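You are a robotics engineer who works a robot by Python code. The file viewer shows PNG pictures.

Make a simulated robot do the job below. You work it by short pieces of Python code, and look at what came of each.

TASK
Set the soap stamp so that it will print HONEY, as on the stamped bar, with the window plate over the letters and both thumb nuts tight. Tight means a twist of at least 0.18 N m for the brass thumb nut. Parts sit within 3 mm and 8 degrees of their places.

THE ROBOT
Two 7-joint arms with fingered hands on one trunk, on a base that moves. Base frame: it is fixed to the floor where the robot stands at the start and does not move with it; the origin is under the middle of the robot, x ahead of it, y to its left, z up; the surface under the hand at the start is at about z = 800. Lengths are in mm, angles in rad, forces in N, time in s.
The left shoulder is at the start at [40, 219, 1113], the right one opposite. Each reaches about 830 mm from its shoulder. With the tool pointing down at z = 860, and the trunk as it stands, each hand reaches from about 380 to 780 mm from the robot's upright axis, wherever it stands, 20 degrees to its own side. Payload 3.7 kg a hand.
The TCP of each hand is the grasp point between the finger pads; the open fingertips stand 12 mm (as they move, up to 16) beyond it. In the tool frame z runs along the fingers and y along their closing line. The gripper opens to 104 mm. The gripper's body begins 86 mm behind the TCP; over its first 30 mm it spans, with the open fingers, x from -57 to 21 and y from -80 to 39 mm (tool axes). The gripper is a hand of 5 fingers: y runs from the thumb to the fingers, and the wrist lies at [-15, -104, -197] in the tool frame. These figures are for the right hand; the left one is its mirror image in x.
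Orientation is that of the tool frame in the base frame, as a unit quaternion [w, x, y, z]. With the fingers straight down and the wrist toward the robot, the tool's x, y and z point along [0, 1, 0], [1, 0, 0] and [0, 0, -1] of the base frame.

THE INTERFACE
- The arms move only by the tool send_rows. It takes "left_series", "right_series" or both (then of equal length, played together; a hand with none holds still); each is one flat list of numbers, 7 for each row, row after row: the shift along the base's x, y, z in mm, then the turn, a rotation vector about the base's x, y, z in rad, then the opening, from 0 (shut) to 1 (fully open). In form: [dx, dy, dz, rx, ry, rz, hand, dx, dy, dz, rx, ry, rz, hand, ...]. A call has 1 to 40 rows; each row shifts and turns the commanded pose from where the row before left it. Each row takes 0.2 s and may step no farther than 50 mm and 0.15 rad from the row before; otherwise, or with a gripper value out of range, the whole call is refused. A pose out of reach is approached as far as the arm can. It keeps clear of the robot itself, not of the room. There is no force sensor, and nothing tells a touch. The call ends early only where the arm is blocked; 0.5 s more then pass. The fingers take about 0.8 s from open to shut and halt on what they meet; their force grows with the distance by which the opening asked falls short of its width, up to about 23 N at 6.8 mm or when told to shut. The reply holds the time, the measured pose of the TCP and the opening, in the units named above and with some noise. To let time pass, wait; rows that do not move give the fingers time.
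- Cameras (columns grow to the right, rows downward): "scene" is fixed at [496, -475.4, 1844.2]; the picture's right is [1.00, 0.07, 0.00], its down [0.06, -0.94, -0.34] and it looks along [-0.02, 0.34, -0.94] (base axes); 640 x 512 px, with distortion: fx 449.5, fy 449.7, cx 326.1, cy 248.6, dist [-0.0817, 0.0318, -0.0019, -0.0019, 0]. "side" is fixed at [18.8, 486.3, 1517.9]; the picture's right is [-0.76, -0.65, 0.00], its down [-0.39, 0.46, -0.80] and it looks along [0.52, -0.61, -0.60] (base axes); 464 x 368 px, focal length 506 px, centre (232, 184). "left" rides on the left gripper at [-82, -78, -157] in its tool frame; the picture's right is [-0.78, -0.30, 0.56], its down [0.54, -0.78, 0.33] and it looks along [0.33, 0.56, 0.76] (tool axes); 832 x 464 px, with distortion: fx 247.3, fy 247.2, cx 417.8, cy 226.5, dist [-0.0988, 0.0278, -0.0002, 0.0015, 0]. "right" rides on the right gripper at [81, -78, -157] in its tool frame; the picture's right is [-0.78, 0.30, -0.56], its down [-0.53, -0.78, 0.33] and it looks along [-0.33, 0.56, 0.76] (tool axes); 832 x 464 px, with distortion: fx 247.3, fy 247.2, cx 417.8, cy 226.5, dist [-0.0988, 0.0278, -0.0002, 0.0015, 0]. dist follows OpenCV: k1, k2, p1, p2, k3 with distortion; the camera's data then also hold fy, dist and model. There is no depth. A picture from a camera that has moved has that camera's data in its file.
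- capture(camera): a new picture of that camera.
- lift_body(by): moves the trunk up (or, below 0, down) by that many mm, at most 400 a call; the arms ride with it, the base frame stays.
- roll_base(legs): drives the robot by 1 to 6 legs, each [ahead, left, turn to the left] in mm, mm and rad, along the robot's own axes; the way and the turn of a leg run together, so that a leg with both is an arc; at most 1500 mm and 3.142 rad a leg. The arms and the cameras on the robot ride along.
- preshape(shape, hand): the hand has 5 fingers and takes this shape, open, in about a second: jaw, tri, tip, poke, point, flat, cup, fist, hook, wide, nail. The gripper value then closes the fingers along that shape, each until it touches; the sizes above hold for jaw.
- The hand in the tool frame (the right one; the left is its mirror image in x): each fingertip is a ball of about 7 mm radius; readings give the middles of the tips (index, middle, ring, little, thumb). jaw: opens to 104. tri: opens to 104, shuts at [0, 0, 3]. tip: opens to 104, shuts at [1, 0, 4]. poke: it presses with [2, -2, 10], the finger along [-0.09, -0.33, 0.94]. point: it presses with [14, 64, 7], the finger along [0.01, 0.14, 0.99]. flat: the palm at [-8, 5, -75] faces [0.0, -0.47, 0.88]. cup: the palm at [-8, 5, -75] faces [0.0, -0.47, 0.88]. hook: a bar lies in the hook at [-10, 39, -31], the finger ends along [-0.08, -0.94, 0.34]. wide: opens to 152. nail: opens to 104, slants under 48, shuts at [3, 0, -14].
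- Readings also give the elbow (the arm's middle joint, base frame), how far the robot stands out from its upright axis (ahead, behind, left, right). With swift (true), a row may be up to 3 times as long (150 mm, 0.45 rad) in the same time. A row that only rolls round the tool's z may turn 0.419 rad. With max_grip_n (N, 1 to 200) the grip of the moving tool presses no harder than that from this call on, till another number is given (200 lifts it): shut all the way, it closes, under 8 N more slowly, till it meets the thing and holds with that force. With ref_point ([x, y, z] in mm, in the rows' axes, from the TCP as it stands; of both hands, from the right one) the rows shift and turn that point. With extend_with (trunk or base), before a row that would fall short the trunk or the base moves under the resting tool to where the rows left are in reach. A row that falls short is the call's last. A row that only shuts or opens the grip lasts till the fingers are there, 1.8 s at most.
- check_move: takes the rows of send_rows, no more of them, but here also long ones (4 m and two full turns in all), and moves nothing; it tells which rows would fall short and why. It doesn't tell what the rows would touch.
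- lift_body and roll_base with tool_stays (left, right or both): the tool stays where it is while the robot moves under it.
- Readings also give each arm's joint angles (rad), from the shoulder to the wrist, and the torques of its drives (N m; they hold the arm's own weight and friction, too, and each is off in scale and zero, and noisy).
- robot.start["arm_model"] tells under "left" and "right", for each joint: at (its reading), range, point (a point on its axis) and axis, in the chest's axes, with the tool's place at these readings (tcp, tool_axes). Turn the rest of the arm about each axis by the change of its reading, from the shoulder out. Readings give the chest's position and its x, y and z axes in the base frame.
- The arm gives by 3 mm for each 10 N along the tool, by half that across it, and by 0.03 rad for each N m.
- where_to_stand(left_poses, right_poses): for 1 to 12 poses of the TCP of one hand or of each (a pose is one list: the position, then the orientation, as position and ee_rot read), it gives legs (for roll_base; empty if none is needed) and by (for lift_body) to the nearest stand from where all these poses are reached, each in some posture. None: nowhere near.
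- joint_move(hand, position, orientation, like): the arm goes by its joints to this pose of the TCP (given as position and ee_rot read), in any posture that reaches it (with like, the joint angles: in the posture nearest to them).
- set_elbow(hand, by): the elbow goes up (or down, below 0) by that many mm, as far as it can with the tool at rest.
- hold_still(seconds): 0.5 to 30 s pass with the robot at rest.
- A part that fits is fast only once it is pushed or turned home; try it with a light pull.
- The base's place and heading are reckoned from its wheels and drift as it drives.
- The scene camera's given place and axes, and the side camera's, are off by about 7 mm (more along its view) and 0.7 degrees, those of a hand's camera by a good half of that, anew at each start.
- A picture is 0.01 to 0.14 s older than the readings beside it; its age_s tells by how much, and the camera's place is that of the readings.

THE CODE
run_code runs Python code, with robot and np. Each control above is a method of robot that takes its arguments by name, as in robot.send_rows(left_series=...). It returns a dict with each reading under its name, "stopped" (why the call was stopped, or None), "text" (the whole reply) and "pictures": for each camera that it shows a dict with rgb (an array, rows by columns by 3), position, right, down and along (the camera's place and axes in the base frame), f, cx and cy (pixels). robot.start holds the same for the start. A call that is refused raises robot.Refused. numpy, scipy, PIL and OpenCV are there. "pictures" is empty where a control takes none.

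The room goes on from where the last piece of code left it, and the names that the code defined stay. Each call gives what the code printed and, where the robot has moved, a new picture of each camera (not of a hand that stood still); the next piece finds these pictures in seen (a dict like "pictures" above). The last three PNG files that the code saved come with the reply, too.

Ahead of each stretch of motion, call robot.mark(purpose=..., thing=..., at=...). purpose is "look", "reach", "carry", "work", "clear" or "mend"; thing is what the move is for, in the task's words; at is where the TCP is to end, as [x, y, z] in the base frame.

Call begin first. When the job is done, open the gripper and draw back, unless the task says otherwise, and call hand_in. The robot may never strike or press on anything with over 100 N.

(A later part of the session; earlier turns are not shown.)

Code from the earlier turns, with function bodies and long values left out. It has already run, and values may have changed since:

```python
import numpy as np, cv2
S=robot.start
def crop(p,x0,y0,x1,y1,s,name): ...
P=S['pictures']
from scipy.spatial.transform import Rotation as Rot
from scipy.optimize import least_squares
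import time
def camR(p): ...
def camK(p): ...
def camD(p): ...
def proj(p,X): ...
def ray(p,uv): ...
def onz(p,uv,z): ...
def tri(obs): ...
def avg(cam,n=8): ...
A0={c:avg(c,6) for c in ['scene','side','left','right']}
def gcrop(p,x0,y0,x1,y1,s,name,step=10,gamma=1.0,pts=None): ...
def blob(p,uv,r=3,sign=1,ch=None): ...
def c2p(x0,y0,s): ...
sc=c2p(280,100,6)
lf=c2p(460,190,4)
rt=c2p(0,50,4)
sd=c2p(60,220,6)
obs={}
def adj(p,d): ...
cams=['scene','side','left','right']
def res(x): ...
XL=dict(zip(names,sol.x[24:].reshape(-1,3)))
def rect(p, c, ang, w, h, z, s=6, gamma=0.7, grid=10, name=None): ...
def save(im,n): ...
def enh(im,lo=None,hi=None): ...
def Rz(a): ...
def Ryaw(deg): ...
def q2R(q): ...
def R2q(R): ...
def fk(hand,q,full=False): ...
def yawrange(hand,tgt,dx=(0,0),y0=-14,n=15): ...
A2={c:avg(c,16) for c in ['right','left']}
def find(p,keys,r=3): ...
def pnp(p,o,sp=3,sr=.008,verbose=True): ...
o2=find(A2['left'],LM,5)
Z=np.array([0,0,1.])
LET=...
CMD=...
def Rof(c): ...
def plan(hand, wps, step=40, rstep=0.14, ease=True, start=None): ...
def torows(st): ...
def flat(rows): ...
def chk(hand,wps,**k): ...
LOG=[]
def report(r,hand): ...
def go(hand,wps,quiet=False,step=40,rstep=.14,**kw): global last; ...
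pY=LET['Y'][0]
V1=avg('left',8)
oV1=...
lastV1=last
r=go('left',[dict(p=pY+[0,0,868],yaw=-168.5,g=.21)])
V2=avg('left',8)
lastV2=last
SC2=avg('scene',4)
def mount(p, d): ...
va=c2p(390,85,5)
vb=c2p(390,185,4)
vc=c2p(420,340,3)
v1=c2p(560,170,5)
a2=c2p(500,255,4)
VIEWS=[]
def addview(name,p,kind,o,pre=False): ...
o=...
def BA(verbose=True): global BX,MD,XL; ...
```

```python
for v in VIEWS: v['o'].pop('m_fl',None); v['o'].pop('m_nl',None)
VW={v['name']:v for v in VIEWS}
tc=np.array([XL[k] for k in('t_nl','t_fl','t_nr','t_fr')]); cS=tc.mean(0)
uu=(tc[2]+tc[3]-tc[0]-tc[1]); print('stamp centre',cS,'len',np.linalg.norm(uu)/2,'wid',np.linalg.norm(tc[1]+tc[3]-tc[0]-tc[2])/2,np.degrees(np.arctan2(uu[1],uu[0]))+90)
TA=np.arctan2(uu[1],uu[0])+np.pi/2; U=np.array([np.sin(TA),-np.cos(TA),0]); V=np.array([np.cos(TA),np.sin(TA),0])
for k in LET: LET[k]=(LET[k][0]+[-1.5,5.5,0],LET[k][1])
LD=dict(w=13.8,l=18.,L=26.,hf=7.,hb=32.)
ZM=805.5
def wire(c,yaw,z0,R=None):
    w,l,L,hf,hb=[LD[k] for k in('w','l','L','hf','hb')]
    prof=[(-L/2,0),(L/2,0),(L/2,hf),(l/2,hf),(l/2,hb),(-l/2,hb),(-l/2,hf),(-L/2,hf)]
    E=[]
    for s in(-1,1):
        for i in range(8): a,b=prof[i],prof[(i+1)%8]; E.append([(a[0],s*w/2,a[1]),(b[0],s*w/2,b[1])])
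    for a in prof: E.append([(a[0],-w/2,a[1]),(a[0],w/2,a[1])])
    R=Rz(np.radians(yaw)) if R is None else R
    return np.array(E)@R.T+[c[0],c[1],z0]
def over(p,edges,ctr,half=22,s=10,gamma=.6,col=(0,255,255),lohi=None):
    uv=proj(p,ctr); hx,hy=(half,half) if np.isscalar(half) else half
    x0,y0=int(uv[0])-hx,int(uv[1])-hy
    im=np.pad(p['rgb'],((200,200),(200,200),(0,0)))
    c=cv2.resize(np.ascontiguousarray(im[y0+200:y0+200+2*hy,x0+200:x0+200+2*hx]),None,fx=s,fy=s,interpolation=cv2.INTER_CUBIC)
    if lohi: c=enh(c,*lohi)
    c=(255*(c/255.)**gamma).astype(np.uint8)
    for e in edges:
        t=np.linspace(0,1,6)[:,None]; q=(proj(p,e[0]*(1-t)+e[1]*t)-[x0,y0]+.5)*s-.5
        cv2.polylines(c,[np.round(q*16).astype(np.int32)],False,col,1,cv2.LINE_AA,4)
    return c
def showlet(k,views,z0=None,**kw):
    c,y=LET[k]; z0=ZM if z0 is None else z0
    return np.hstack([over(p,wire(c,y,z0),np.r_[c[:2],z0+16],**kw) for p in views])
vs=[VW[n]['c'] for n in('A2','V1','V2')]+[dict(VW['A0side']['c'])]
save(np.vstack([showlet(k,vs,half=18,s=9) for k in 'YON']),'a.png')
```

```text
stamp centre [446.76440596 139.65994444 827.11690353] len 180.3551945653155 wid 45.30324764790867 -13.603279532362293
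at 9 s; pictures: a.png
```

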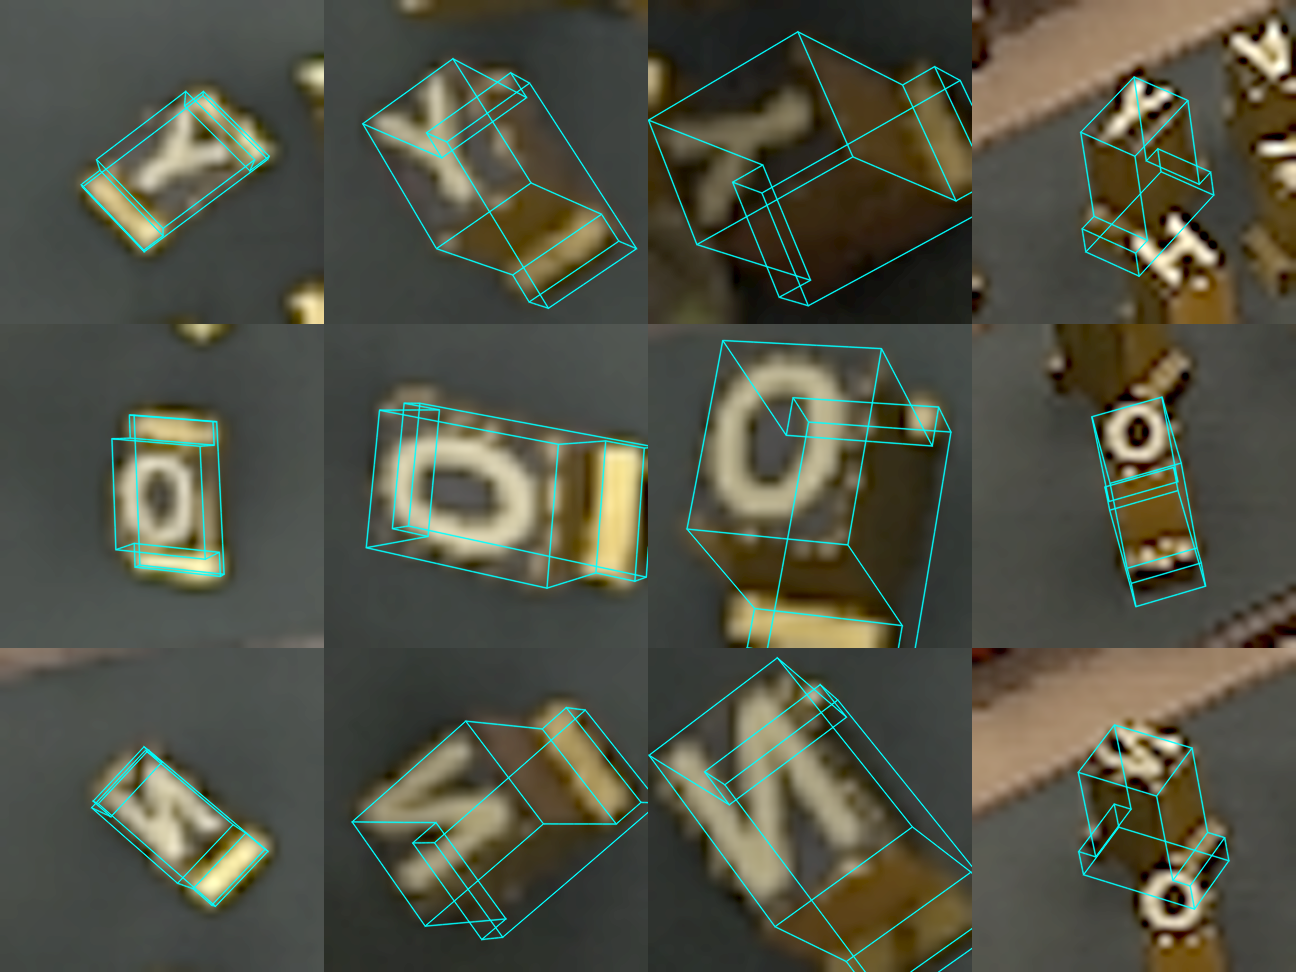

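```python
from scipy.ndimage import gaussian_filter
from scipy.optimize import minimize
SS=8
GL={'H':[[(-1,-1),(-1,1)],[(1,-1),(1,1)],[(-1,0),(1,0)]],
    'N':[[(-1,-1),(-1,1)],[(1,-1),(1,1)],[(-1,1),(1,-1)]],
    'E':[[(-1,-1),(-1,1)],[(-1,1),(1,1)],[(-1,-1),(1,-1)],[(-1,0),(.6,0)]],
    'Y':[[(-1,1),(0,0)],[(1,1),(0,0)],[(0,0),(0,-1)]],
    'O':[[(np.cos(t),np.sin(t)) for t in np.linspace(0,2*np.pi,17)]]}
LD.update(gw=4.2,gh=6.3,gt=2.3,gz=2.)
def boxfaces(x0,x1,y0,y1,z0,z1):
    return [('top',[(x0,y0,z1),(x1,y0,z1),(x1,y1,z1),(x0,y1,z1)],(0,0,1)),('xp',[(x1,y0,z0),(x1,y1,z0),(x1,y1,z1),(x1,y0,z1)],(1,0,0)),
            ('xm',[(x0,y0,z0),(x0,y1,z0),(x0,y1,z1),(x0,y0,z1)],(-1,0,0)),('yp',[(x0,y1,z0),(x1,y1,z0),(x1,y1,z1),(x0,y1,z1)],(0,1,0)),('ym',[(x0,y0,z0),(x1,y0,z0),(x1,y0,z1),(x0,y0,z1)],(0,-1,0))]
def letterpolys(k,o,R,campos,D=None):
    # letter frame: x = letter up, y = letter left (seen from above), origin bottom centre
    D=D or LD; w,l,L,hf,hb=[D[a] for a in('w','l','L','hf','hb')]; out=[]
    cl=R.T@(campos-o)
    def add(faces,pre):
        for n,pts,nr in faces:
            pts=np.array(pts,float)
            if (cl-pts[0])@np.array(nr)>0: out.append(((n if n[0]=='y' else pre+n),pts@R.T+o))
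    parts=[(boxfaces(l/2,L/2,-w/2,w/2,0,hf),'fp'),(boxfaces(-l/2,l/2,-w/2,w/2,0,hb),'b'),(boxfaces(-L/2,-l/2,-w/2,w/2,0,hf),'fm')]
    order=[2,1,0] if cl[0]>l/2 else ([0,1,2] if cl[0]<-l/2 else [0,2,1])
    for i in order: add(*parts[i])
    if k in GL:
        t=D['gt']/2; ang=np.linspace(-np.pi/2,np.pi/2,5)
        for lab,zz in (('gside',hb+D['gz']*.5),('glyph',hb+D['gz'])):
          for s in GL[k]:
            s=np.array([(b*D['gh'],a*D['gw']) for a,b in s])   # mirrored: glyph right = +y
            for a,b in zip(s[:-1],s[1:]):
                d=(b-a)/np.linalg.norm(b-a); n=np.array([-d[1],d[0]])
                pts=[b+t*(np.cos(x)*d+np.sin(x)*n) for x in ang]+[a-t*(np.cos(x)*d+np.sin(x)*n) for x in ang]
                out.append((lab,np.c_[np.array(pts),np.full(10,zz)]@R.T+o))
    return out
def raster(p,polys,roi,labels,sig=.55):
    x0,y0,x1,y1=roi; im=np.zeros(((y1-y0)*SS,(x1-x0)*SS),np.uint8)
    allp=[]
    for lab,pts in polys:
        if np.ptp(pts,axis=0).max()>30:
            pts=np.vstack([np.linspace(a,b,6)[:-1] for a,b in zip(pts,np.roll(pts,-1,0))])
        allp.append(pts)
    Q=(proj(p,np.vstack(allp))-[x0,y0]+.5)*SS-.5; i=0
    for (lab,_),pts in zip(polys,allp):
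        q=Q[i:i+len(pts)]; i+=len(pts)
        if lab not in labels: labels.append(lab)
        cv2.fillPoly(im,[np.round(q*16).astype(np.int32)],labels.index(lab),cv2.LINE_8,4)
    B=[]
    for j in range(len(labels)):
        m=cv2.resize((im==j).astype(np.float32),(x1-x0,y1-y0),interpolation=cv2.INTER_AREA)
        B.append(cv2.GaussianBlur(m,(0,0),sig) if sig else m)
    return np.stack(B,-1)
def solvecol(B,I,W,ret=False):
    A=B.reshape(-1,B.shape[-1]); w=W.ravel(); y=I.reshape(-1,3)
    Aw=A*w[:,None]; M=Aw.T@A+1e-2*np.eye(A.shape[1]); c=np.linalg.solve(M,Aw.T@y+1e-2*y.mean(0))
    r=(A@c-y)*np.sqrt(w)[:,None]
    return (A@c).reshape(I.shape) if ret else r.ravel()
def gn(f,x0,steps,it=8,c=12.,verbose=False):
    x=np.array(x0,float); steps=np.array(steps,float)
    cost=lambda r:np.sum(np.sqrt(1+(r/c)**2))
    r=f(x)
    for k in range(it):
        J=np.stack([(f(x+np.eye(len(x))[i]*steps[i])-f(x-np.eye(len(x))[i]*steps[i]))/2 for i in range(len(x))],1)
        w=1/np.sqrt(1+(r/c)**2); Hh=(J*w[:,None]).T@J; d=-np.linalg.solve(Hh+1e-4*np.diag(np.diag(Hh))+1e-6*np.eye(len(x)),(J*w[:,None]).T@r)
        best=None
        for a in (1.5,1,.4):
            r2=f(x+a*d*steps)
            if best is None or cost(r2)<best[0]: best=(cost(r2),a,r2)
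        if best[0]>=cost(r): break
        x=x+best[1]*d*steps; r=best[2]
        if np.abs(d).max()<.1: break
    return x,np.sqrt(np.mean(r**2))
def prep(p,k,o,R,others=(),pad=3,extra=None):
    uv=proj(p,np.vstack([q for _,q in letterpolys(k,o,R,p['position'])]))
    roi=[int(uv[:,0].min())-pad-2,int(uv[:,1].min())-pad-2,int(uv[:,0].max())+pad+3,int(uv[:,1].max())+pad+3]
    I=p['rgb'][roi[1]:roi[3],roi[0]:roi[2]].astype(np.float32); I=255*np.sqrt(I/255)
    m=1-raster(p,letterpolys(k,o,R,p['position']),roi,['bg'],0)[...,0]
    W=cv2.dilate((m>.1).astype(np.uint8),cv2.getStructuringElement(cv2.MORPH_ELLIPSE,(2*pad+1,2*pad+1))).astype(np.float32)
    if len(others):
        m=1-raster(p,others,roi,['bg'],0)[...,0]; W*=1-cv2.dilate((m>.05).astype(np.uint8),np.ones((3,3),np.uint8))
    return roi,I,W
def LO(k): return np.r_[LET[k][0][:2],ZM],Rz(np.radians(LET[k][1]))
def otherpolys(k,p,keys=None): return [q for j in (keys or LET) if j!=k for q in letterpolys(j,*LO(j),p['position'])]
jobs=[(k,n) for k in 'ONH' for n in('A0left','A2','V1','V2')]
PRE={(k,n):prep(VW[n]['c'],k,*LO(k),otherpolys(k,VW[n]['c'])) for k,n in jobs}
dk=['w','l','L','hf','hb','gw','gh','gt','gz']
def f(x):
    D=dict(zip(dk,x[:9])); r=[]
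    for k,n in jobs:
        i=10+3*'ONH'.index(k); p=VW[n]['c']; roi,I,W=PRE[k,n]
        r.append(solvecol(raster(p,letterpolys(k,np.r_[x[i:i+2],x[9]],Rz(np.radians(x[i+2])),p['position'],D),roi,['bg']),I,W))
    return np.concatenate(r)
x0=[LD[a] for a in dk]+[ZM]+[v for k in 'ONH' for v in (*LET[k][0][:2],LET[k][1])]
t0=time.time(); x,e=gn(f,x0,[.3,.3,.3,.6,.6,.2,.2,.2,.5,.6]+[.2,.2,1]*3,it=8); print(time.time()-t0,e,dict(zip(dk,x[:9].round(2))),x[9:].round(2)); xfit=x
```

```text
7.849481821060181 11.146353571151375 {'w': np.float64(13.7), 'l': np.float64(17.84), 'L': np.float64(26.18), 'hf': np.float64(8.75), 'hb': np.float64(28.2), 'gw': np.float64(4.03), 'gh': np.float64(6.28), 'gt': np.float64(2.63), 'gz': np.float64(4.38)} [ 805.82  552.45  162.52  -31.33  588.68  141.75   17.15  535.97  113.98 -188.65]
at 9 s; pictures: none, as the robot has not moved
```

```python
LD.update(dict(zip(dk,xfit[:9]))); ZM=xfit[9]
for i,k in enumerate('ONH'): LET[k]=(np.r_[xfit[10+3*i:12+3*i],0],xfit[12+3*i])
def fitlet(k,views,keys=None):
    pre=[prep(p,k,*LO(k),otherpolys(k,p,keys)) for p in views]
    def f(x): return np.concatenate([solvecol(raster(p,letterpolys(k,np.r_[x[:2],ZM],Rz(np.radians(x[2])),p['position']),q[0],['bg']),q[1],q[2]) for p,q in zip(views,pre)])
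    x,e=gn(f,[*LET[k][0][:2],LET[k][1]],[.2,.2,1]); print(k,x.round(2),round(e,1)); return np.r_[x[:2],0],x[2]
def showfit(p,k,o,R,s=8,H=330):
    roi,I,W=prep(p,k,o,R); M=solvecol(raster(p,letterpolys(k,o,R,p['position']),roi,['bg']),I,W,True)
    im=np.vstack([I,M]).clip(0,255).astype(np.uint8); return cv2.resize(im,(int(im.shape[1]*2*H/im.shape[0]),2*H),interpolation=cv2.INTER_CUBIC)
for k in 'YEONH':
    for n in ('A0left','A2','V1','V2'):
        if not(k=='E' and n=='V2'): print(n,end=' '); fitlet(k,[VW[n]['c']])
LET['Y']=fitlet('Y',[VW[n]['c'] for n in ('A0left','A2','V1')]); LET['E']=fitlet('E',[VW[n]['c'] for n in ('A0left','A2','V1')])
save(np.hstack([showfit(VW[n]['c'],k,*LO(k)) for k,n in (('O','V2'),('N','V2'),('Y','V1'),('E','V1'))]),'a.png')
```

```text
A0left Y [571.5   93.38 -76.17] 10.3
A2 Y [571.32  93.46 -76.73] 9.3
V1 Y [571.64  93.05 -77.07] 7.7
V2 Y [571.36  93.37 -78.83] 8.2
A0left E [ 554.55   31.29 -184.2 ] 9.5
A2 E [ 554.41   31.4  -182.65] 12.5
V1 E [ 554.65   30.72 -183.71] 9.1
A0left O [552.68 162.62 -31.65] 13.0
A2 O [552.47 162.85 -29.06] 12.5
V1 O [552.36 162.52 -31.06] 11.5
V2 O [552.49 162.48 -32.09] 9.7
A0left N [588.96 141.85  18.83] 6.9
A2 N [588.67 141.82  16.66] 9.9
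V1 N [588.79 141.65  16.79] 8.7
V2 N [588.62 141.77  17.42] 9.5
A0left H [ 536.04  113.89 -188.81] 11.9
A2 H [ 535.98  114.09 -188.91] 13.6
V1 H [ 535.96  113.89 -189.17] 11.1
V2 H [ 535.92  114.05 -188.09] 13.2
Y [571.47  93.32 -76.9 ] 9.1
E [ 554.52   31.25 -183.29] 10.9
at 9 s; pictures: a.png
```

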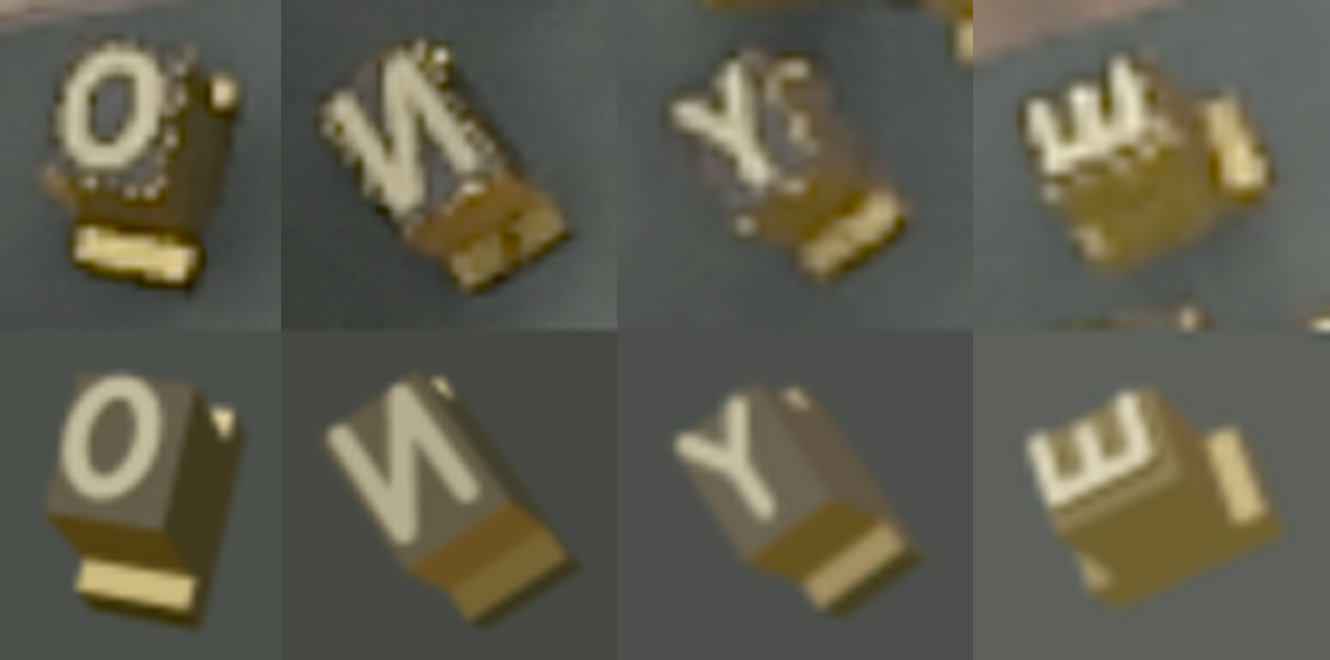

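```python
RV2=avg('right',8)
def cal(p,kind): return mount(p,MD[kind])
RV2c=cal(RV2,'right')
def tips(r,hand='left'):
    c=CMD[hand]; return np.array(r[hand+'_fingertips'])@Rof(c).T+np.array(r[hand+'_position'])
T=tips(lastV2); print(T.round(1))
_=gcrop(RV2,0,0,260,260,4,'a.png',gamma=.6,pts=proj(RV2c,T))
_=gcrop(SC2,340,120,440,220,8,'b.png',gamma=.6,pts=proj(cal(SC2,'scene'),T))
_=gcrop(V2,360,190,480,330,7,'c.png',gamma=.6,pts=proj(VW['V2']['c'],T))
```

```text
[[553.1  84.3 863.7]
 [576.8  80.3 914.3]
 [582.7  65.4 922.1]
 [586.8  54.2 928.8]
 [589.5  91.1 864.5]]
at 9 s; pictures: a.png, b.png, c.png
```

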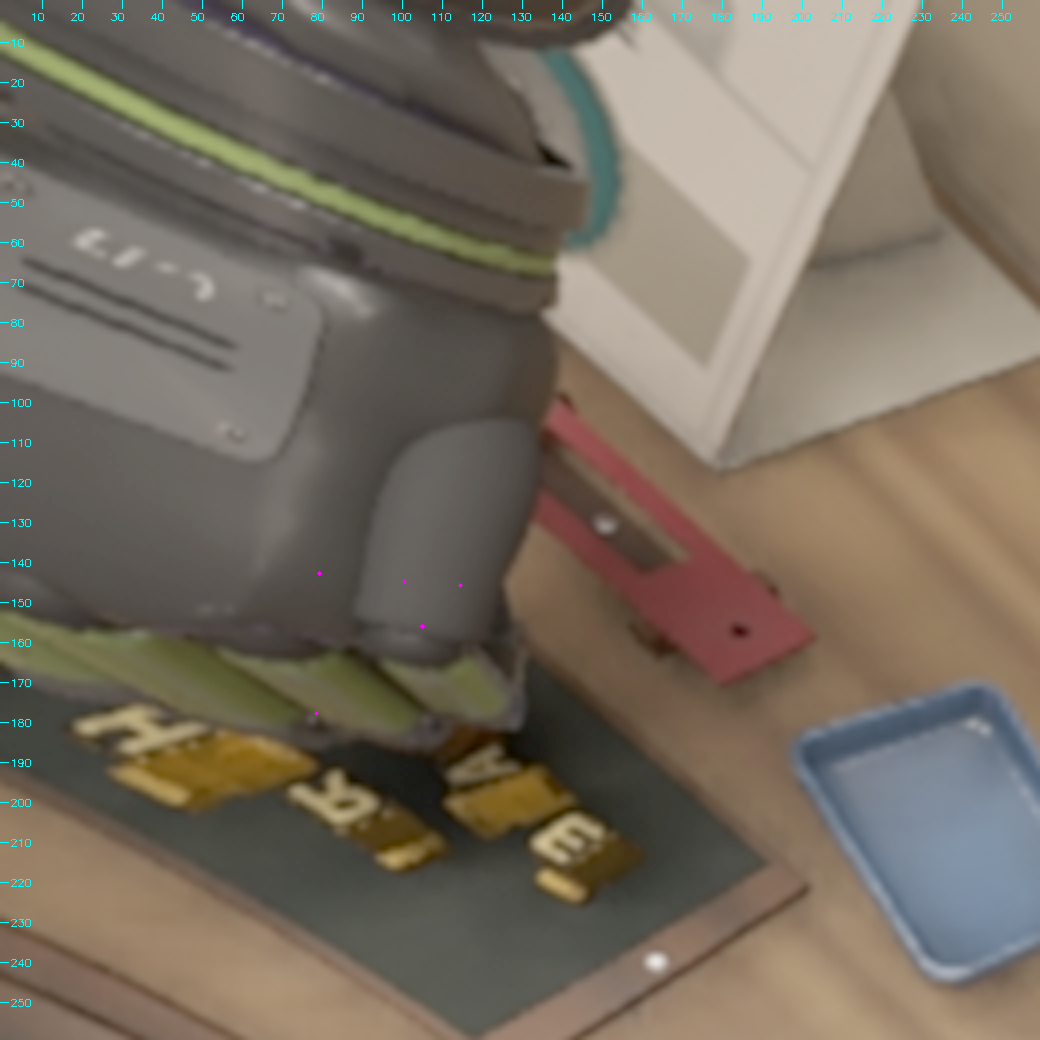

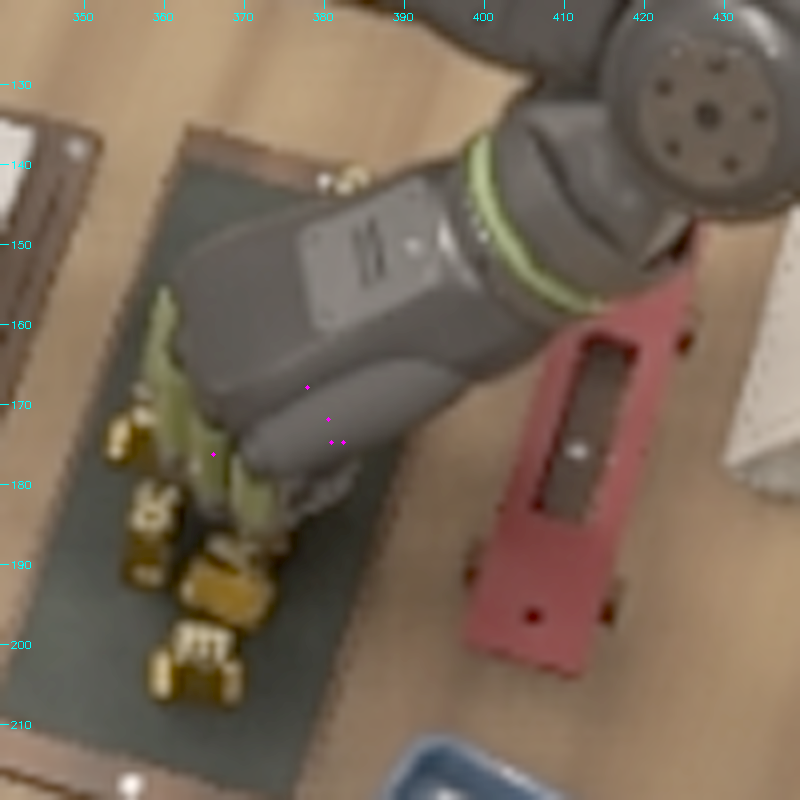

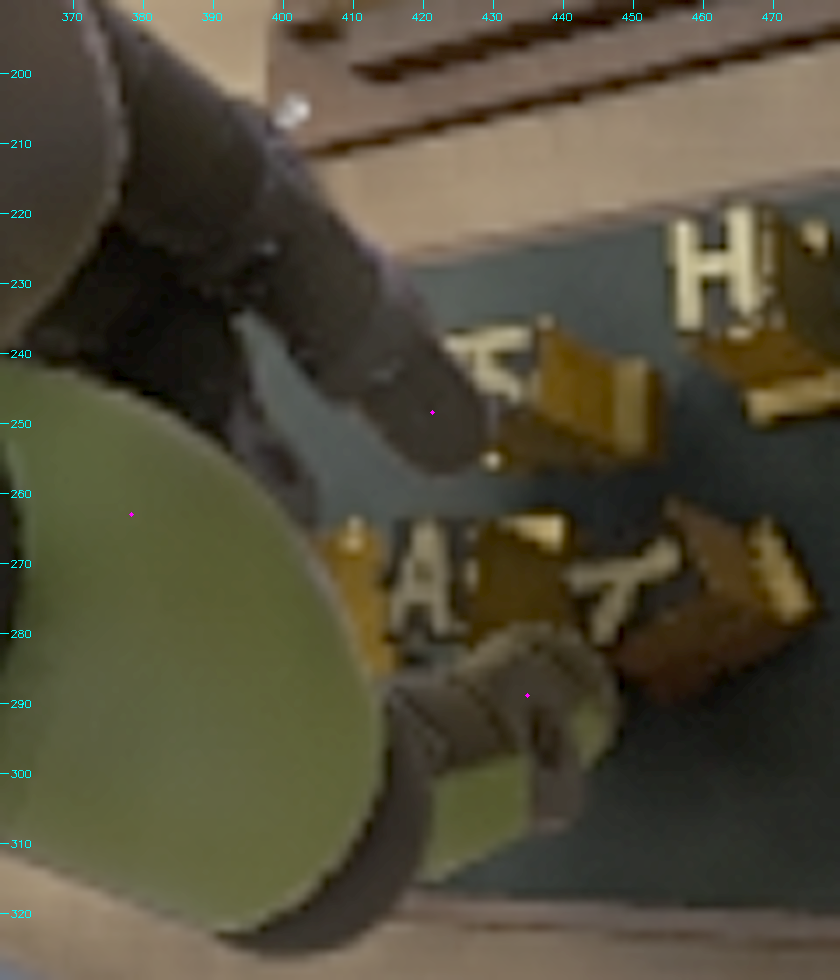

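```python
Rt=Rof(CMD['left']); pt=np.array(lastV2['left_position']); p=VW['V2']['c']
for uv in [(421.3,248.4),(413,239),(403,228),(385,209),(435,289),(428,297),(420,301)]:
    d=Rt.T@ray(p,uv)[0]; o=Rt.T@(p['position']-pt)
    print(uv,[(o+d*(x-o[0])/d[0]).round(1).tolist() for x in (0,-3)])
GL['R']=[[(-1,-1),(-1,1),(.4,1),(1,.7),(1,.3),(.4,0),(-1,0)],[(0,0),(1,-1)]]
GL['A']=[[(-1,-1),(0,1),(1,-1)],[(-.6,-.35),(.6,-.35)]]
LET['R']=fitlet('R',[VW[n]['c'] for n in ('A0left','A2','V1')]); LET['A']=fitlet('A',[VW[n]['c'] for n in ('A0left','A2','V1')])
Ry=Rz(np.radians(-166.9))
for k in 'RAH':
    c,y=LET[k]; cs=np.array([[a*9,b*6.85,0] for a in(-1,1) for b in(-1,1)])@Rz(np.radians(y)).T+c-LET['Y'][0]
    print(k,(cs@Ry)[:,:2].round(1).tolist())
```

```text
(421.3, 248.4) [[0.0, 18.1, 3.6], [-3.0, 14.2, -2.8]]
(413, 239) [[0.0, 24.6, -5.3], [-3.0, 20.5, -11.3]]
(403, 228) [[0.0, 31.8, -15.8], [-3.0, 27.4, -21.4]]
(385, 209) [[0.0, 43.0, -34.0], [-3.0, 38.2, -39.0]]
(435, 289) [[0.0, -19.4, 1.6], [-3.0, -21.8, -4.7]]
(428, 297) [[0.0, -27.7, -13.2], [-3.0, -29.8, -18.9]]
(420, 301) [[0.0, -31.9, -25.4], [-3.0, -33.8, -30.7]]
R [ 537.     77.84 -104.7 ] 11.1
A [ 562.6    63.92 -198.57] 11.6
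R [[38.9, -3.9], [26.8, 2.5], [47.3, 12.0], [35.2, 18.4]]
A [[4.0, 25.5], [11.2, 37.2], [19.4, 16.1], [26.6, 27.7]]
H [[19.0, -31.2], [24.1, -18.5], [35.7, -37.9], [40.8, -25.1]]
at 9 s; pictures: none, as the robot has not moved
```

```python
def orth(M): u,s,vt=np.linalg.svd(M); return u@vt
CT={'left':orth(np.array([[-.7759,-.2957,.5572],[.5349,-.7766,.3328],[.3343,.5563,.7607]]))}
CT['right']=CT['left']*np.array([-1,1,1])*np.array([[-1],[1],[1]])
CO={'left':np.array([-81.5,-78,-157.]),'right':np.array([81.5,-78,-157.])}
def toolpose(p,hand='left'):
    Rt=camR(p).T@CT[hand]; return np.array(p['position'])-Rt@CO[hand],Rt
def perr(p,hand='left'):
    t,Rt=toolpose(p,hand); c=CMD[hand]; return (t-c['p']).round(2),Rot.from_matrix(Rt@Rof(c).T).as_rotvec().round(4)
print(perr(V2),perr(RV2,'right'),toolpose(V1)[0]-(pY+[5,12,925]),toolpose(A2['left'])[0])
CMD['left']['p']=CMD['left']['p']+[-1.3,0,0]
yy=-166.9; Rt=Ryaw(yy)
lat=Rz(np.radians(yy))[:,1]; alo=Rz(np.radians(yy))[:,0]
tgt=LET['Y'][0]-1.5*lat-0.5*alo-Rt@np.array([.45,-.2,0])+[0,0,834]
print(tgt)
r=go('left',[dict(p=tgt+[0,0,18],yaw=yy,g=.175,n=2),dict(p=tgt+[0,0,13],n=1)])
V3=avg('left',6); print(perr(V3),r['left_fingertips'])
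```

```text
(array([-1.2 , -0.28, -1.12]), array([0.0013, 0.0017, 0.0007])) (array([-0.24,  0.26, -0.4 ]), array([ 0.0022,  0.0016, -0.0012])) [-1.09820195 -0.00076031  1.97897761] [ 624.05253257  190.92766677 1120.29083152]
[571.31626491  95.28303477 834.        ]
left t 10.5 cmd [571.3  95.3 847. ] -166.9 err [-1.   0.4 -0.5] [ 0.004 -0.001 -0.   ] w 16.7 stop None
(array([-0.79, -0.77,  0.69]), array([ 0.002 , -0.0019, -0.0008])) [[-0.2, 14.7, 3.7], [8.1, -3.5, -48.1], [24.9, -6.7, -56.1], [36.8, -7.9, -62.2], [0.6, -15.4, 3.0]]
at 10 s; pictures: scene, left, side
```

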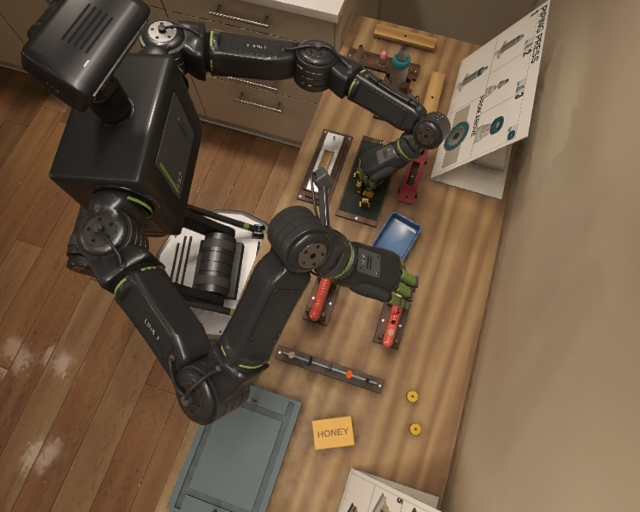

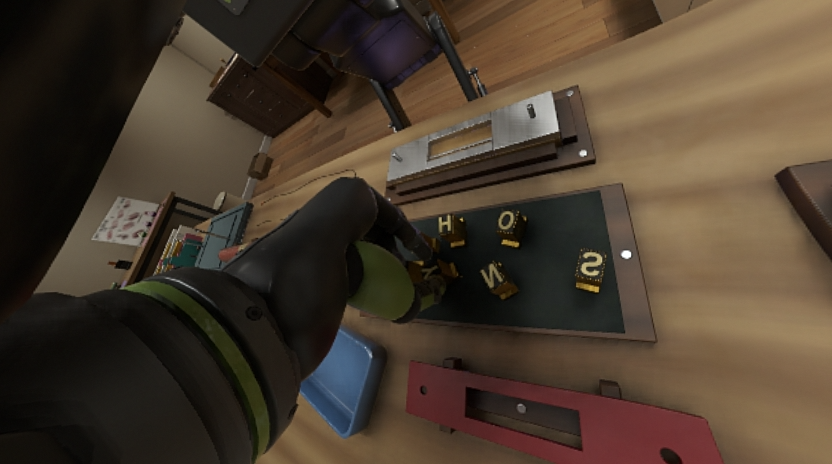

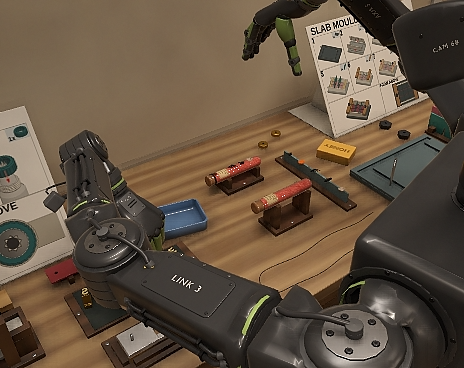

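```python
from scipy.ndimage import map_coordinates
ZS=cS[2]
def SP(u,v,z=None): return np.r_[(cS+u*U+v*V)[:2],ZS if z is None else z]
def edgemeas(p,a,b,n=10,rad=3.,sign=0,chan=None,thr=6):
    g=p['rgb'].astype(np.float32); g=g.mean(2) if chan is None else g@np.array(chan,np.float32)
    t=(np.arange(n)+.5)/n; out=[]
    for ti in t:
        X=a+(b-a)*ti; dX=(b-a)/n*.45
        q=proj(p,np.array([X+dX*s for s in np.linspace(-1,1,7)])); d=q[-1]-q[0]; d/=np.linalg.norm(d); nr=np.array([d[1],-d[0]])
        if q[:,0].min()<5 or q[:,1].min()<5 or q[:,0].max()>g.shape[1]-6 or q[:,1].max()>g.shape[0]-6: continue
        s=np.arange(-rad-1,rad+1.01,.2); pts=q[:,None,:]+s[None,:,None]*nr
        pr=map_coordinates(g,[pts[...,1],pts[...,0]],order=1).mean(0)
        gr=np.gradient(gaussian_filter(pr,1.5))/.2; gr=np.abs(gr) if sign==0 else sign*gr
        gr[:4]=0; gr[-4:]=0
        i=gr.argmax()
        if gr[i]<thr or i<=5 or i>=len(s)-6: continue
        w=np.clip(gr[i-4:i+5]-.4*gr[i],0,None); out.append((X,q[3]+nr*(w*s[i-4:i+5]).sum()/w.sum(),nr,gr[i]))
    return out
def handmask(p,hand='left',tipsT=None):
    # picture region hidden by the hand
    m=np.zeros(p['rgb'].shape[:2],np.uint8)
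    poly=np.array([(0,285),(120,280),(215,262),(325,172),(368,172),(405,200),(440,245),(455,290),(448,315),(400,330),(350,320),(305,385),(300,420),(270,464),(0,464)])
    if hand=='right': poly[:,0]=835-poly[:,0]
    cv2.fillPoly(m,[poly.astype(np.int32)],1); return m
HM={'left':handmask(V3),'right':handmask(V3,'right')}
SL,SW=90.18,22.65
def stampedges(): 
    c=[SP(-SL,-SW),SP(SL,-SW),SP(SL,SW),SP(-SL,SW)]
    return [(c[0],c[1],18),(c[1],c[2],6),(c[2],c[3],18),(c[3],c[0],6)]
def register(p,hand='left',pts=('sb_nl','sb_fl','sb_nr','sb_fr','mat_r','mat_l','rest','ph_l','ph_r'),edges=None,block=(),verbose=True,sp=.7,sr=.002):
    q0=cal(p,hand); q=q0; M=HM[hand].copy()
    for lab,P3 in block: cv2.fillPoly(M,[np.round(proj(q0,P3)).astype(np.int32)],1)
    M=cv2.dilate(M,np.ones((7,7),np.uint8))
    def vis(uv): return 6<uv[0]<825 and 6<uv[1]<457 and not M[int(uv[1]),int(uv[0])]
    for it in range(2):
        o={}
        for k in pts:
            uv=proj(q,XL[k]); rr=np.abs(proj(q,XL[k]+np.array([[3.3,0,0],[0,3.3,0],[2.3,2.3,0],[2.3,-2.3,0]]))-uv).max(); rr=int(rr+2.5)
            if vis(uv) and rr+3<uv[0]<828-rr and rr+3<uv[1]<460-rr:
                try:
                    b=blob(p,uv,rr,-1,0) if k.startswith('ph') else blob(p,uv,rr)
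                    if np.linalg.norm(b-uv)<3.5: o[k]=(b,max(.3,rr*.06))
                except Exception: pass
        E=[e for a,b,n in (stampedges() if edges is None else edges) for e in edgemeas(q,a,b,n,2.5 if it==0 else 1.5,sign=1,thr=12) if vis(e[1])]
        EX=np.array([e[0] for e in E]).reshape(-1,3); Em=np.array([e[1] for e in E]).reshape(-1,2); En=np.array([e[2] for e in E]).reshape(-1,2)
        def f(d):
            c=adj(q0,d); return np.r_[np.ravel([(proj(c,XL[k])-o[k][0])/o[k][1] for k in o]),((proj(c,EX)-Em)*En).sum(1)/.45,d[:3]/sp,d[3:]/sr]
        s=least_squares(f,np.zeros(6),loss='soft_l1',x_scale=[1,1,1,.003,.003,.003]); q=adj(q0,s.x)
    if verbose: print('reg',s.x[:3].round(2),s.x[3:].round(4),{k:round(float(np.linalg.norm(proj(q,XL[k])-o[k][0])),1) for k in o},len(E),'edge rms',np.sqrt(np.mean(((proj(q,EX)-Em)*En).sum(1)**2)).round(2))
    q['hand']=hand; return q
def toolreg(q):
    # tool pose from a registered (mount-corrected) camera
    hand=q['hand']; d=MD[hand]; Rn=Rot.from_rotvec(d[3:]).as_matrix().T@camR(q); pos=q['position']-Rn.T@d[:3]
    Rt=Rn.T@CT[hand]; return pos-Rt@CO[hand],Rt
for p in (V1,V2,V3): q=register(p)
Q3=q; t,Rt=toolreg(Q3); print(t)
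T=np.array(last['left_fingertips'])[[0,4]]@Rt.T+t
print('tips rel. to Y (along,lat,z)',((T-LET['Y'][0])@Rz(np.radians(yy))).round(2))
_=gcrop(Q3,390,220,480,320,10,'a.png',gamma=.55,pts=proj(Q3,T))
save(np.vstack([rect(register(p,verbose=False),cS,TA,190,50,ZS,6,gamma=g) for p,g in ((V1,1.5),(V2,1.),(V3,1.),(A2['left'],1.5))]),'b.png')
```

```text
reg [-0.63 -0.15 -0.78] [0.    0.002 0.001] {'sb_nl': 0.2, 'sb_fl': 0.2, 'sb_fr': 0.6, 'mat_r': 0.2, 'mat_l': 0.2, 'rest': 0.3, 'ph_l': 0.4} 48 edge rms 0.26
reg [-0.03  0.19  0.63] [ 0.     -0.0002 -0.0005] {'sb_nl': 0.3, 'sb_fl': 0.5, 'sb_nr': 1.3, 'mat_l': 0.2, 'rest': 0.1, 'ph_l': 0.4, 'ph_r': 0.3} 43 edge rms 0.26
reg [ 0.17  0.89 -0.54] [-0.0015  0.0011 -0.0009] {'sb_nl': 0.2, 'sb_fl': 0.6, 'sb_nr': 1.3, 'mat_l': 0.4, 'rest': 0.3, 'ph_r': 0.4} 28 edge rms 0.2
[570.9542871   95.59116724 846.95010393]
tips rel. to Y (along,lat,z) [[ 14.67  -2.54 843.2 ]
 [-15.43  -1.74 844.01]]
at 10 s; pictures: a.png, b.png
```

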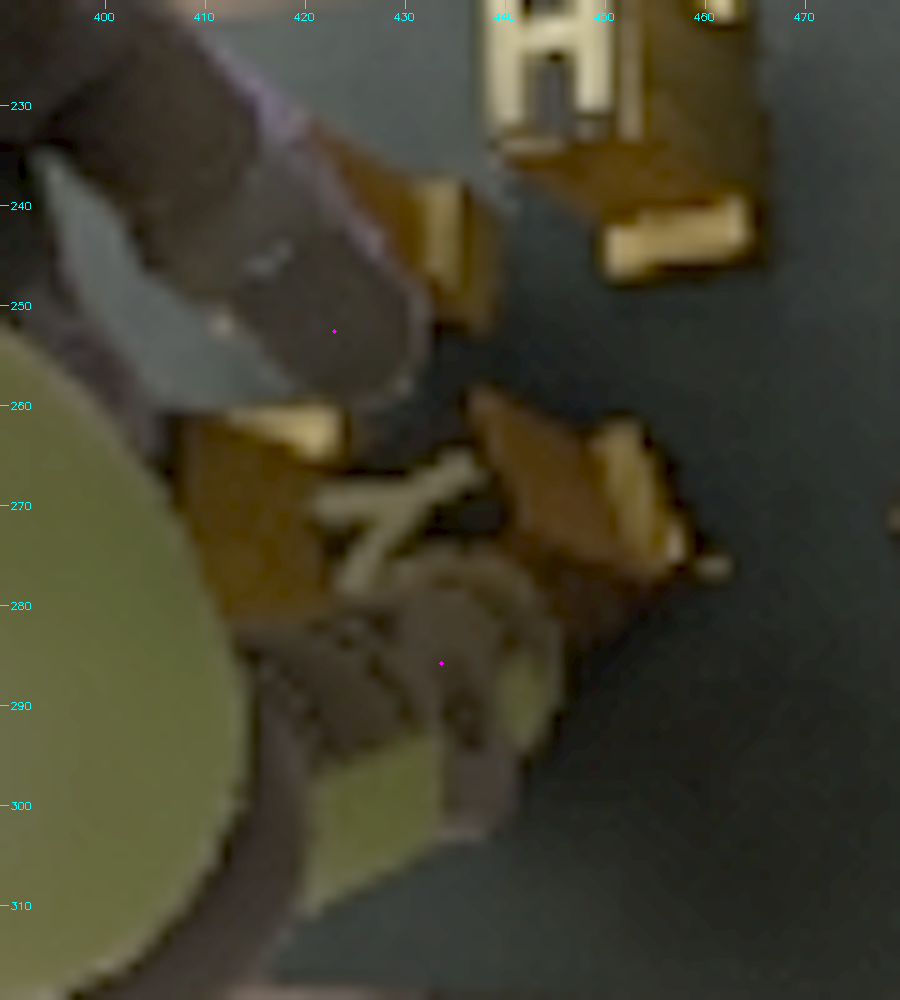

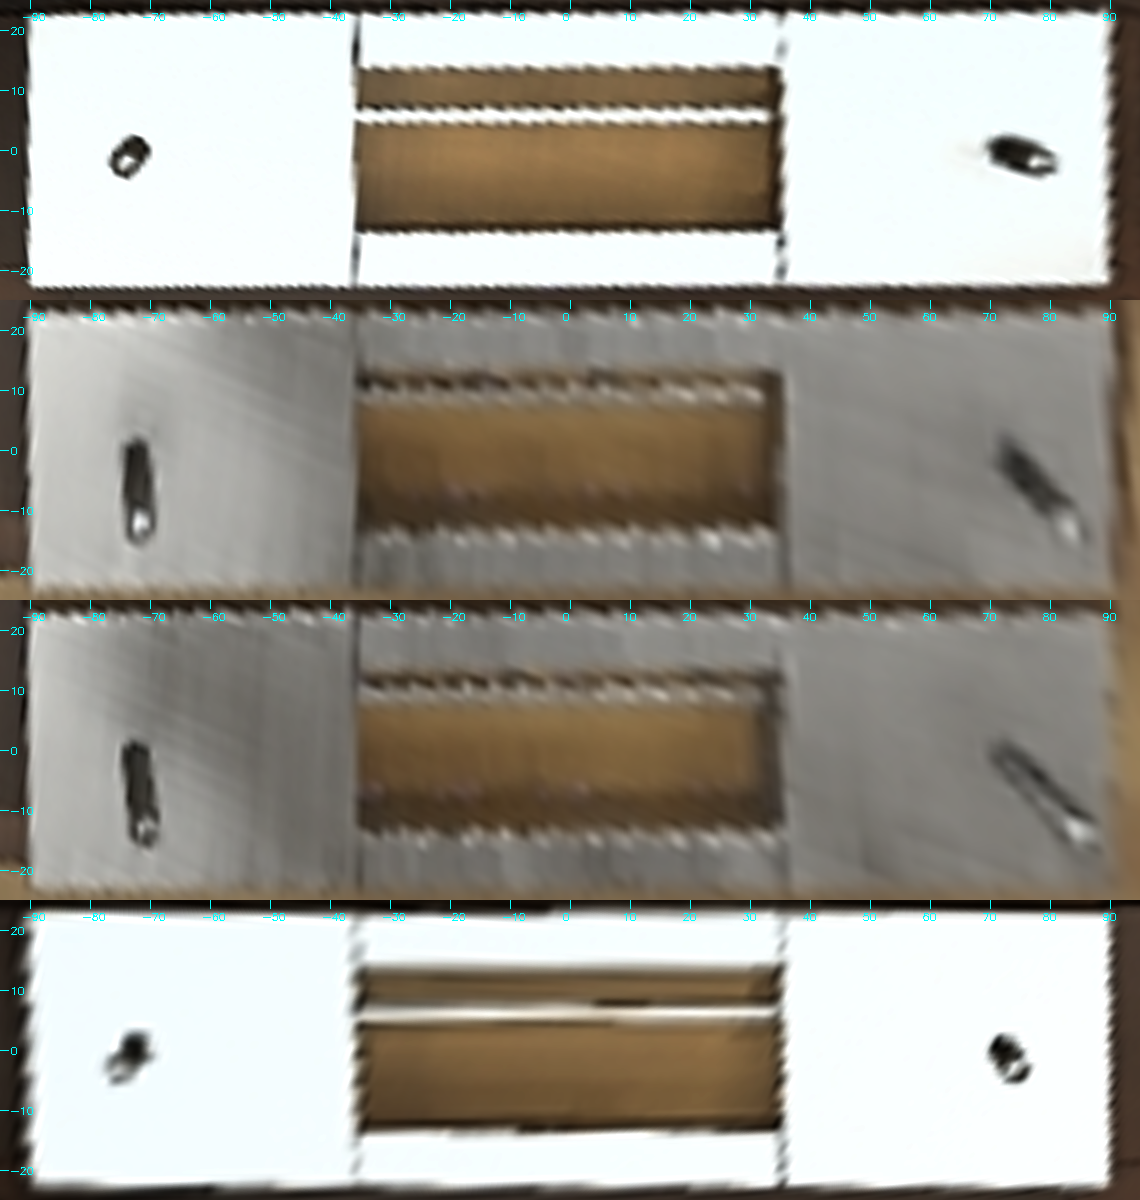

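```python
r=go('left',[dict(d=[0,0,-13],n=3)])
V4=avg('left',6)
r=go('left',[dict(g=0,n=1)],max_grip_n=10)
print(r['left_fingertips'])
V5=avg('left',8)
Q4=register(V4);Q5=register(V5); print(toolreg(Q4)[0],toolreg(Q5)[0])
save(np.hstack([over(q,wire(*LET['Y'],ZM),np.r_[LET['Y'][0][:2],822],half=35,s=8,gamma=.5) for q in (Q4,Q5)]),'a.png')
```

```text
left t 11.6 cmd [571.3  95.3 834. ] -166.9 err [1.  0.3 0.1] [ 0.004 -0.001 -0.   ] w 15.6 stop None
left t 12.7 cmd [571.3  95.3 834. ] -166.9 err [0.9 0.2 0. ] [ 0.004 -0.001 -0.   ] w 7.1 stop None
[[-1.8, 10.8, 4.0], [8.2, -3.2, -50.9], [25.6, -7.3, -60.4], [35.8, -7.9, -66.5], [-0.3, -12.3, 2.7]]
reg [0.65 0.24 0.31] [-0.0003  0.0015  0.0008] {'sb_nl': 0.7, 'sb_fl': 0.6, 'sb_nr': 3.1, 'mat_l': 0.1, 'rest': 0.7, 'ph_r': 0.5} 29 edge rms 0.31
reg [0.58 0.23 0.12] [-0.0004  0.0012  0.0006] {'sb_nl': 0.7, 'sb_fl': 0.4, 'sb_nr': 3.2, 'mat_l': 0.3, 'rest': 0.2, 'ph_r': 0.4} 28 edge rms 0.29
[571.67904466  95.69621932 834.35874796] [571.51433102  95.70093077 834.01817554]
at 13 s; pictures: scene, left, side, a.png
```

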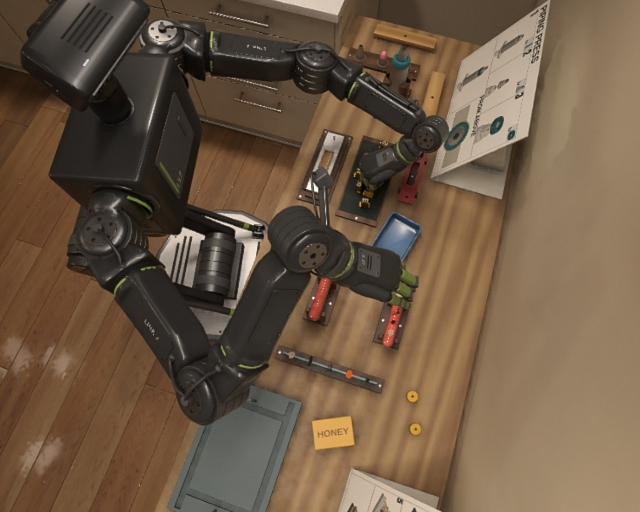

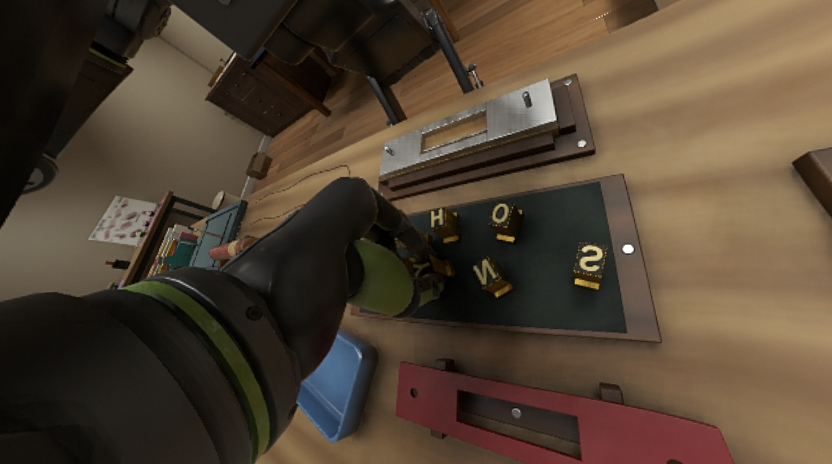

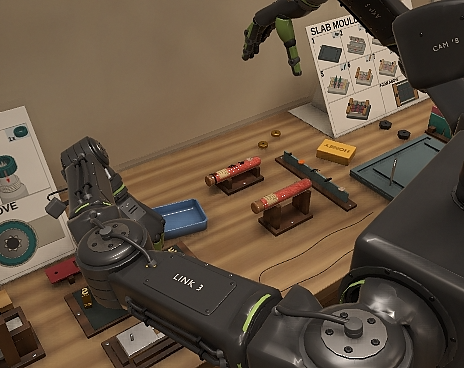

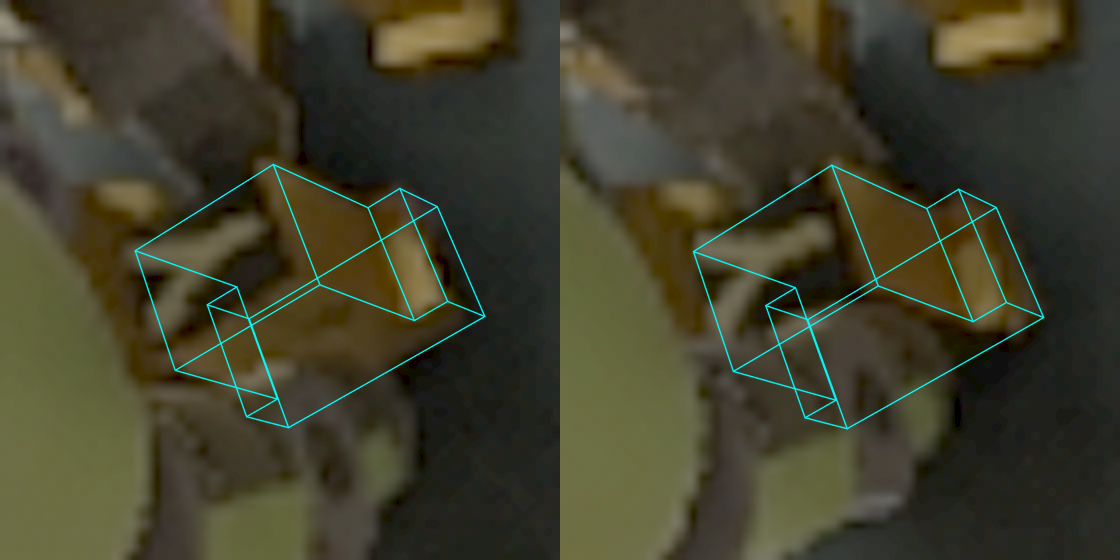

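```python
print(LOG[-2][2]['left_fingertips'],LOG[-1][2]['left_fingertips'])
def tipballs(q,r,hand='left'):
    t,Rt=toolreg(q); T=np.array(r[hand+'_fingertips'])[[0,4]]@Rt.T+t; E=[]
    for c,rad in zip(T,(7,8)):
        d=c-q['position']; d/=np.linalg.norm(d); a=np.cross(d,Z); a/=np.linalg.norm(a); b=np.cross(d,a)
        pts=[c+rad*(a*np.cos(x)+b*np.sin(x)) for x in np.linspace(0,2*np.pi,17)]; E+=[np.array(e) for e in zip(pts[:-1],pts[1:])]
    return E
V4b=V4; V5=avg('left',24); Q5=register(V5)
cY=np.r_[LET['Y'][0][:2],826]
save(np.vstack([np.hstack([over(q,e,cY,half=32,s=8,gamma=.8,lohi=(0,110)) for q,e in ((Q4,[]),(Q5,[]))]),np.hstack([over(q,e,cY,half=32,s=8,gamma=.8,lohi=(0,110)) for q,e in ((Q4,tipballs(Q4,LOG[-2][2])),(Q5,tipballs(Q5,LOG[-1][2])))])]),'a.png')
RV=avg('right',8); _=gcrop(RV,0,130,200,250,6,'b.png',gamma=.6)
```

```text
[[-1.1, 15.6, 4.9], [8.1, -3.5, -48.1], [24.8, -6.9, -54.5], [36.8, -7.9, -62.2], [0.4, -18.0, 3.0]] [[-1.8, 10.8, 4.0], [8.2, -3.2, -50.9], [25.6, -7.3, -60.4], [35.8, -7.9, -66.5], [-0.3, -12.3, 2.7]]
reg [0.58 0.23 0.13] [-0.0004  0.0012  0.0006] {'sb_nl': 0.7, 'sb_fl': 0.4, 'sb_nr': 3.2, 'mat_l': 0.3, 'rest': 0.2, 'ph_r': 0.4} 28 edge rms 0.29
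at 13 s; pictures: a.png, b.png
```

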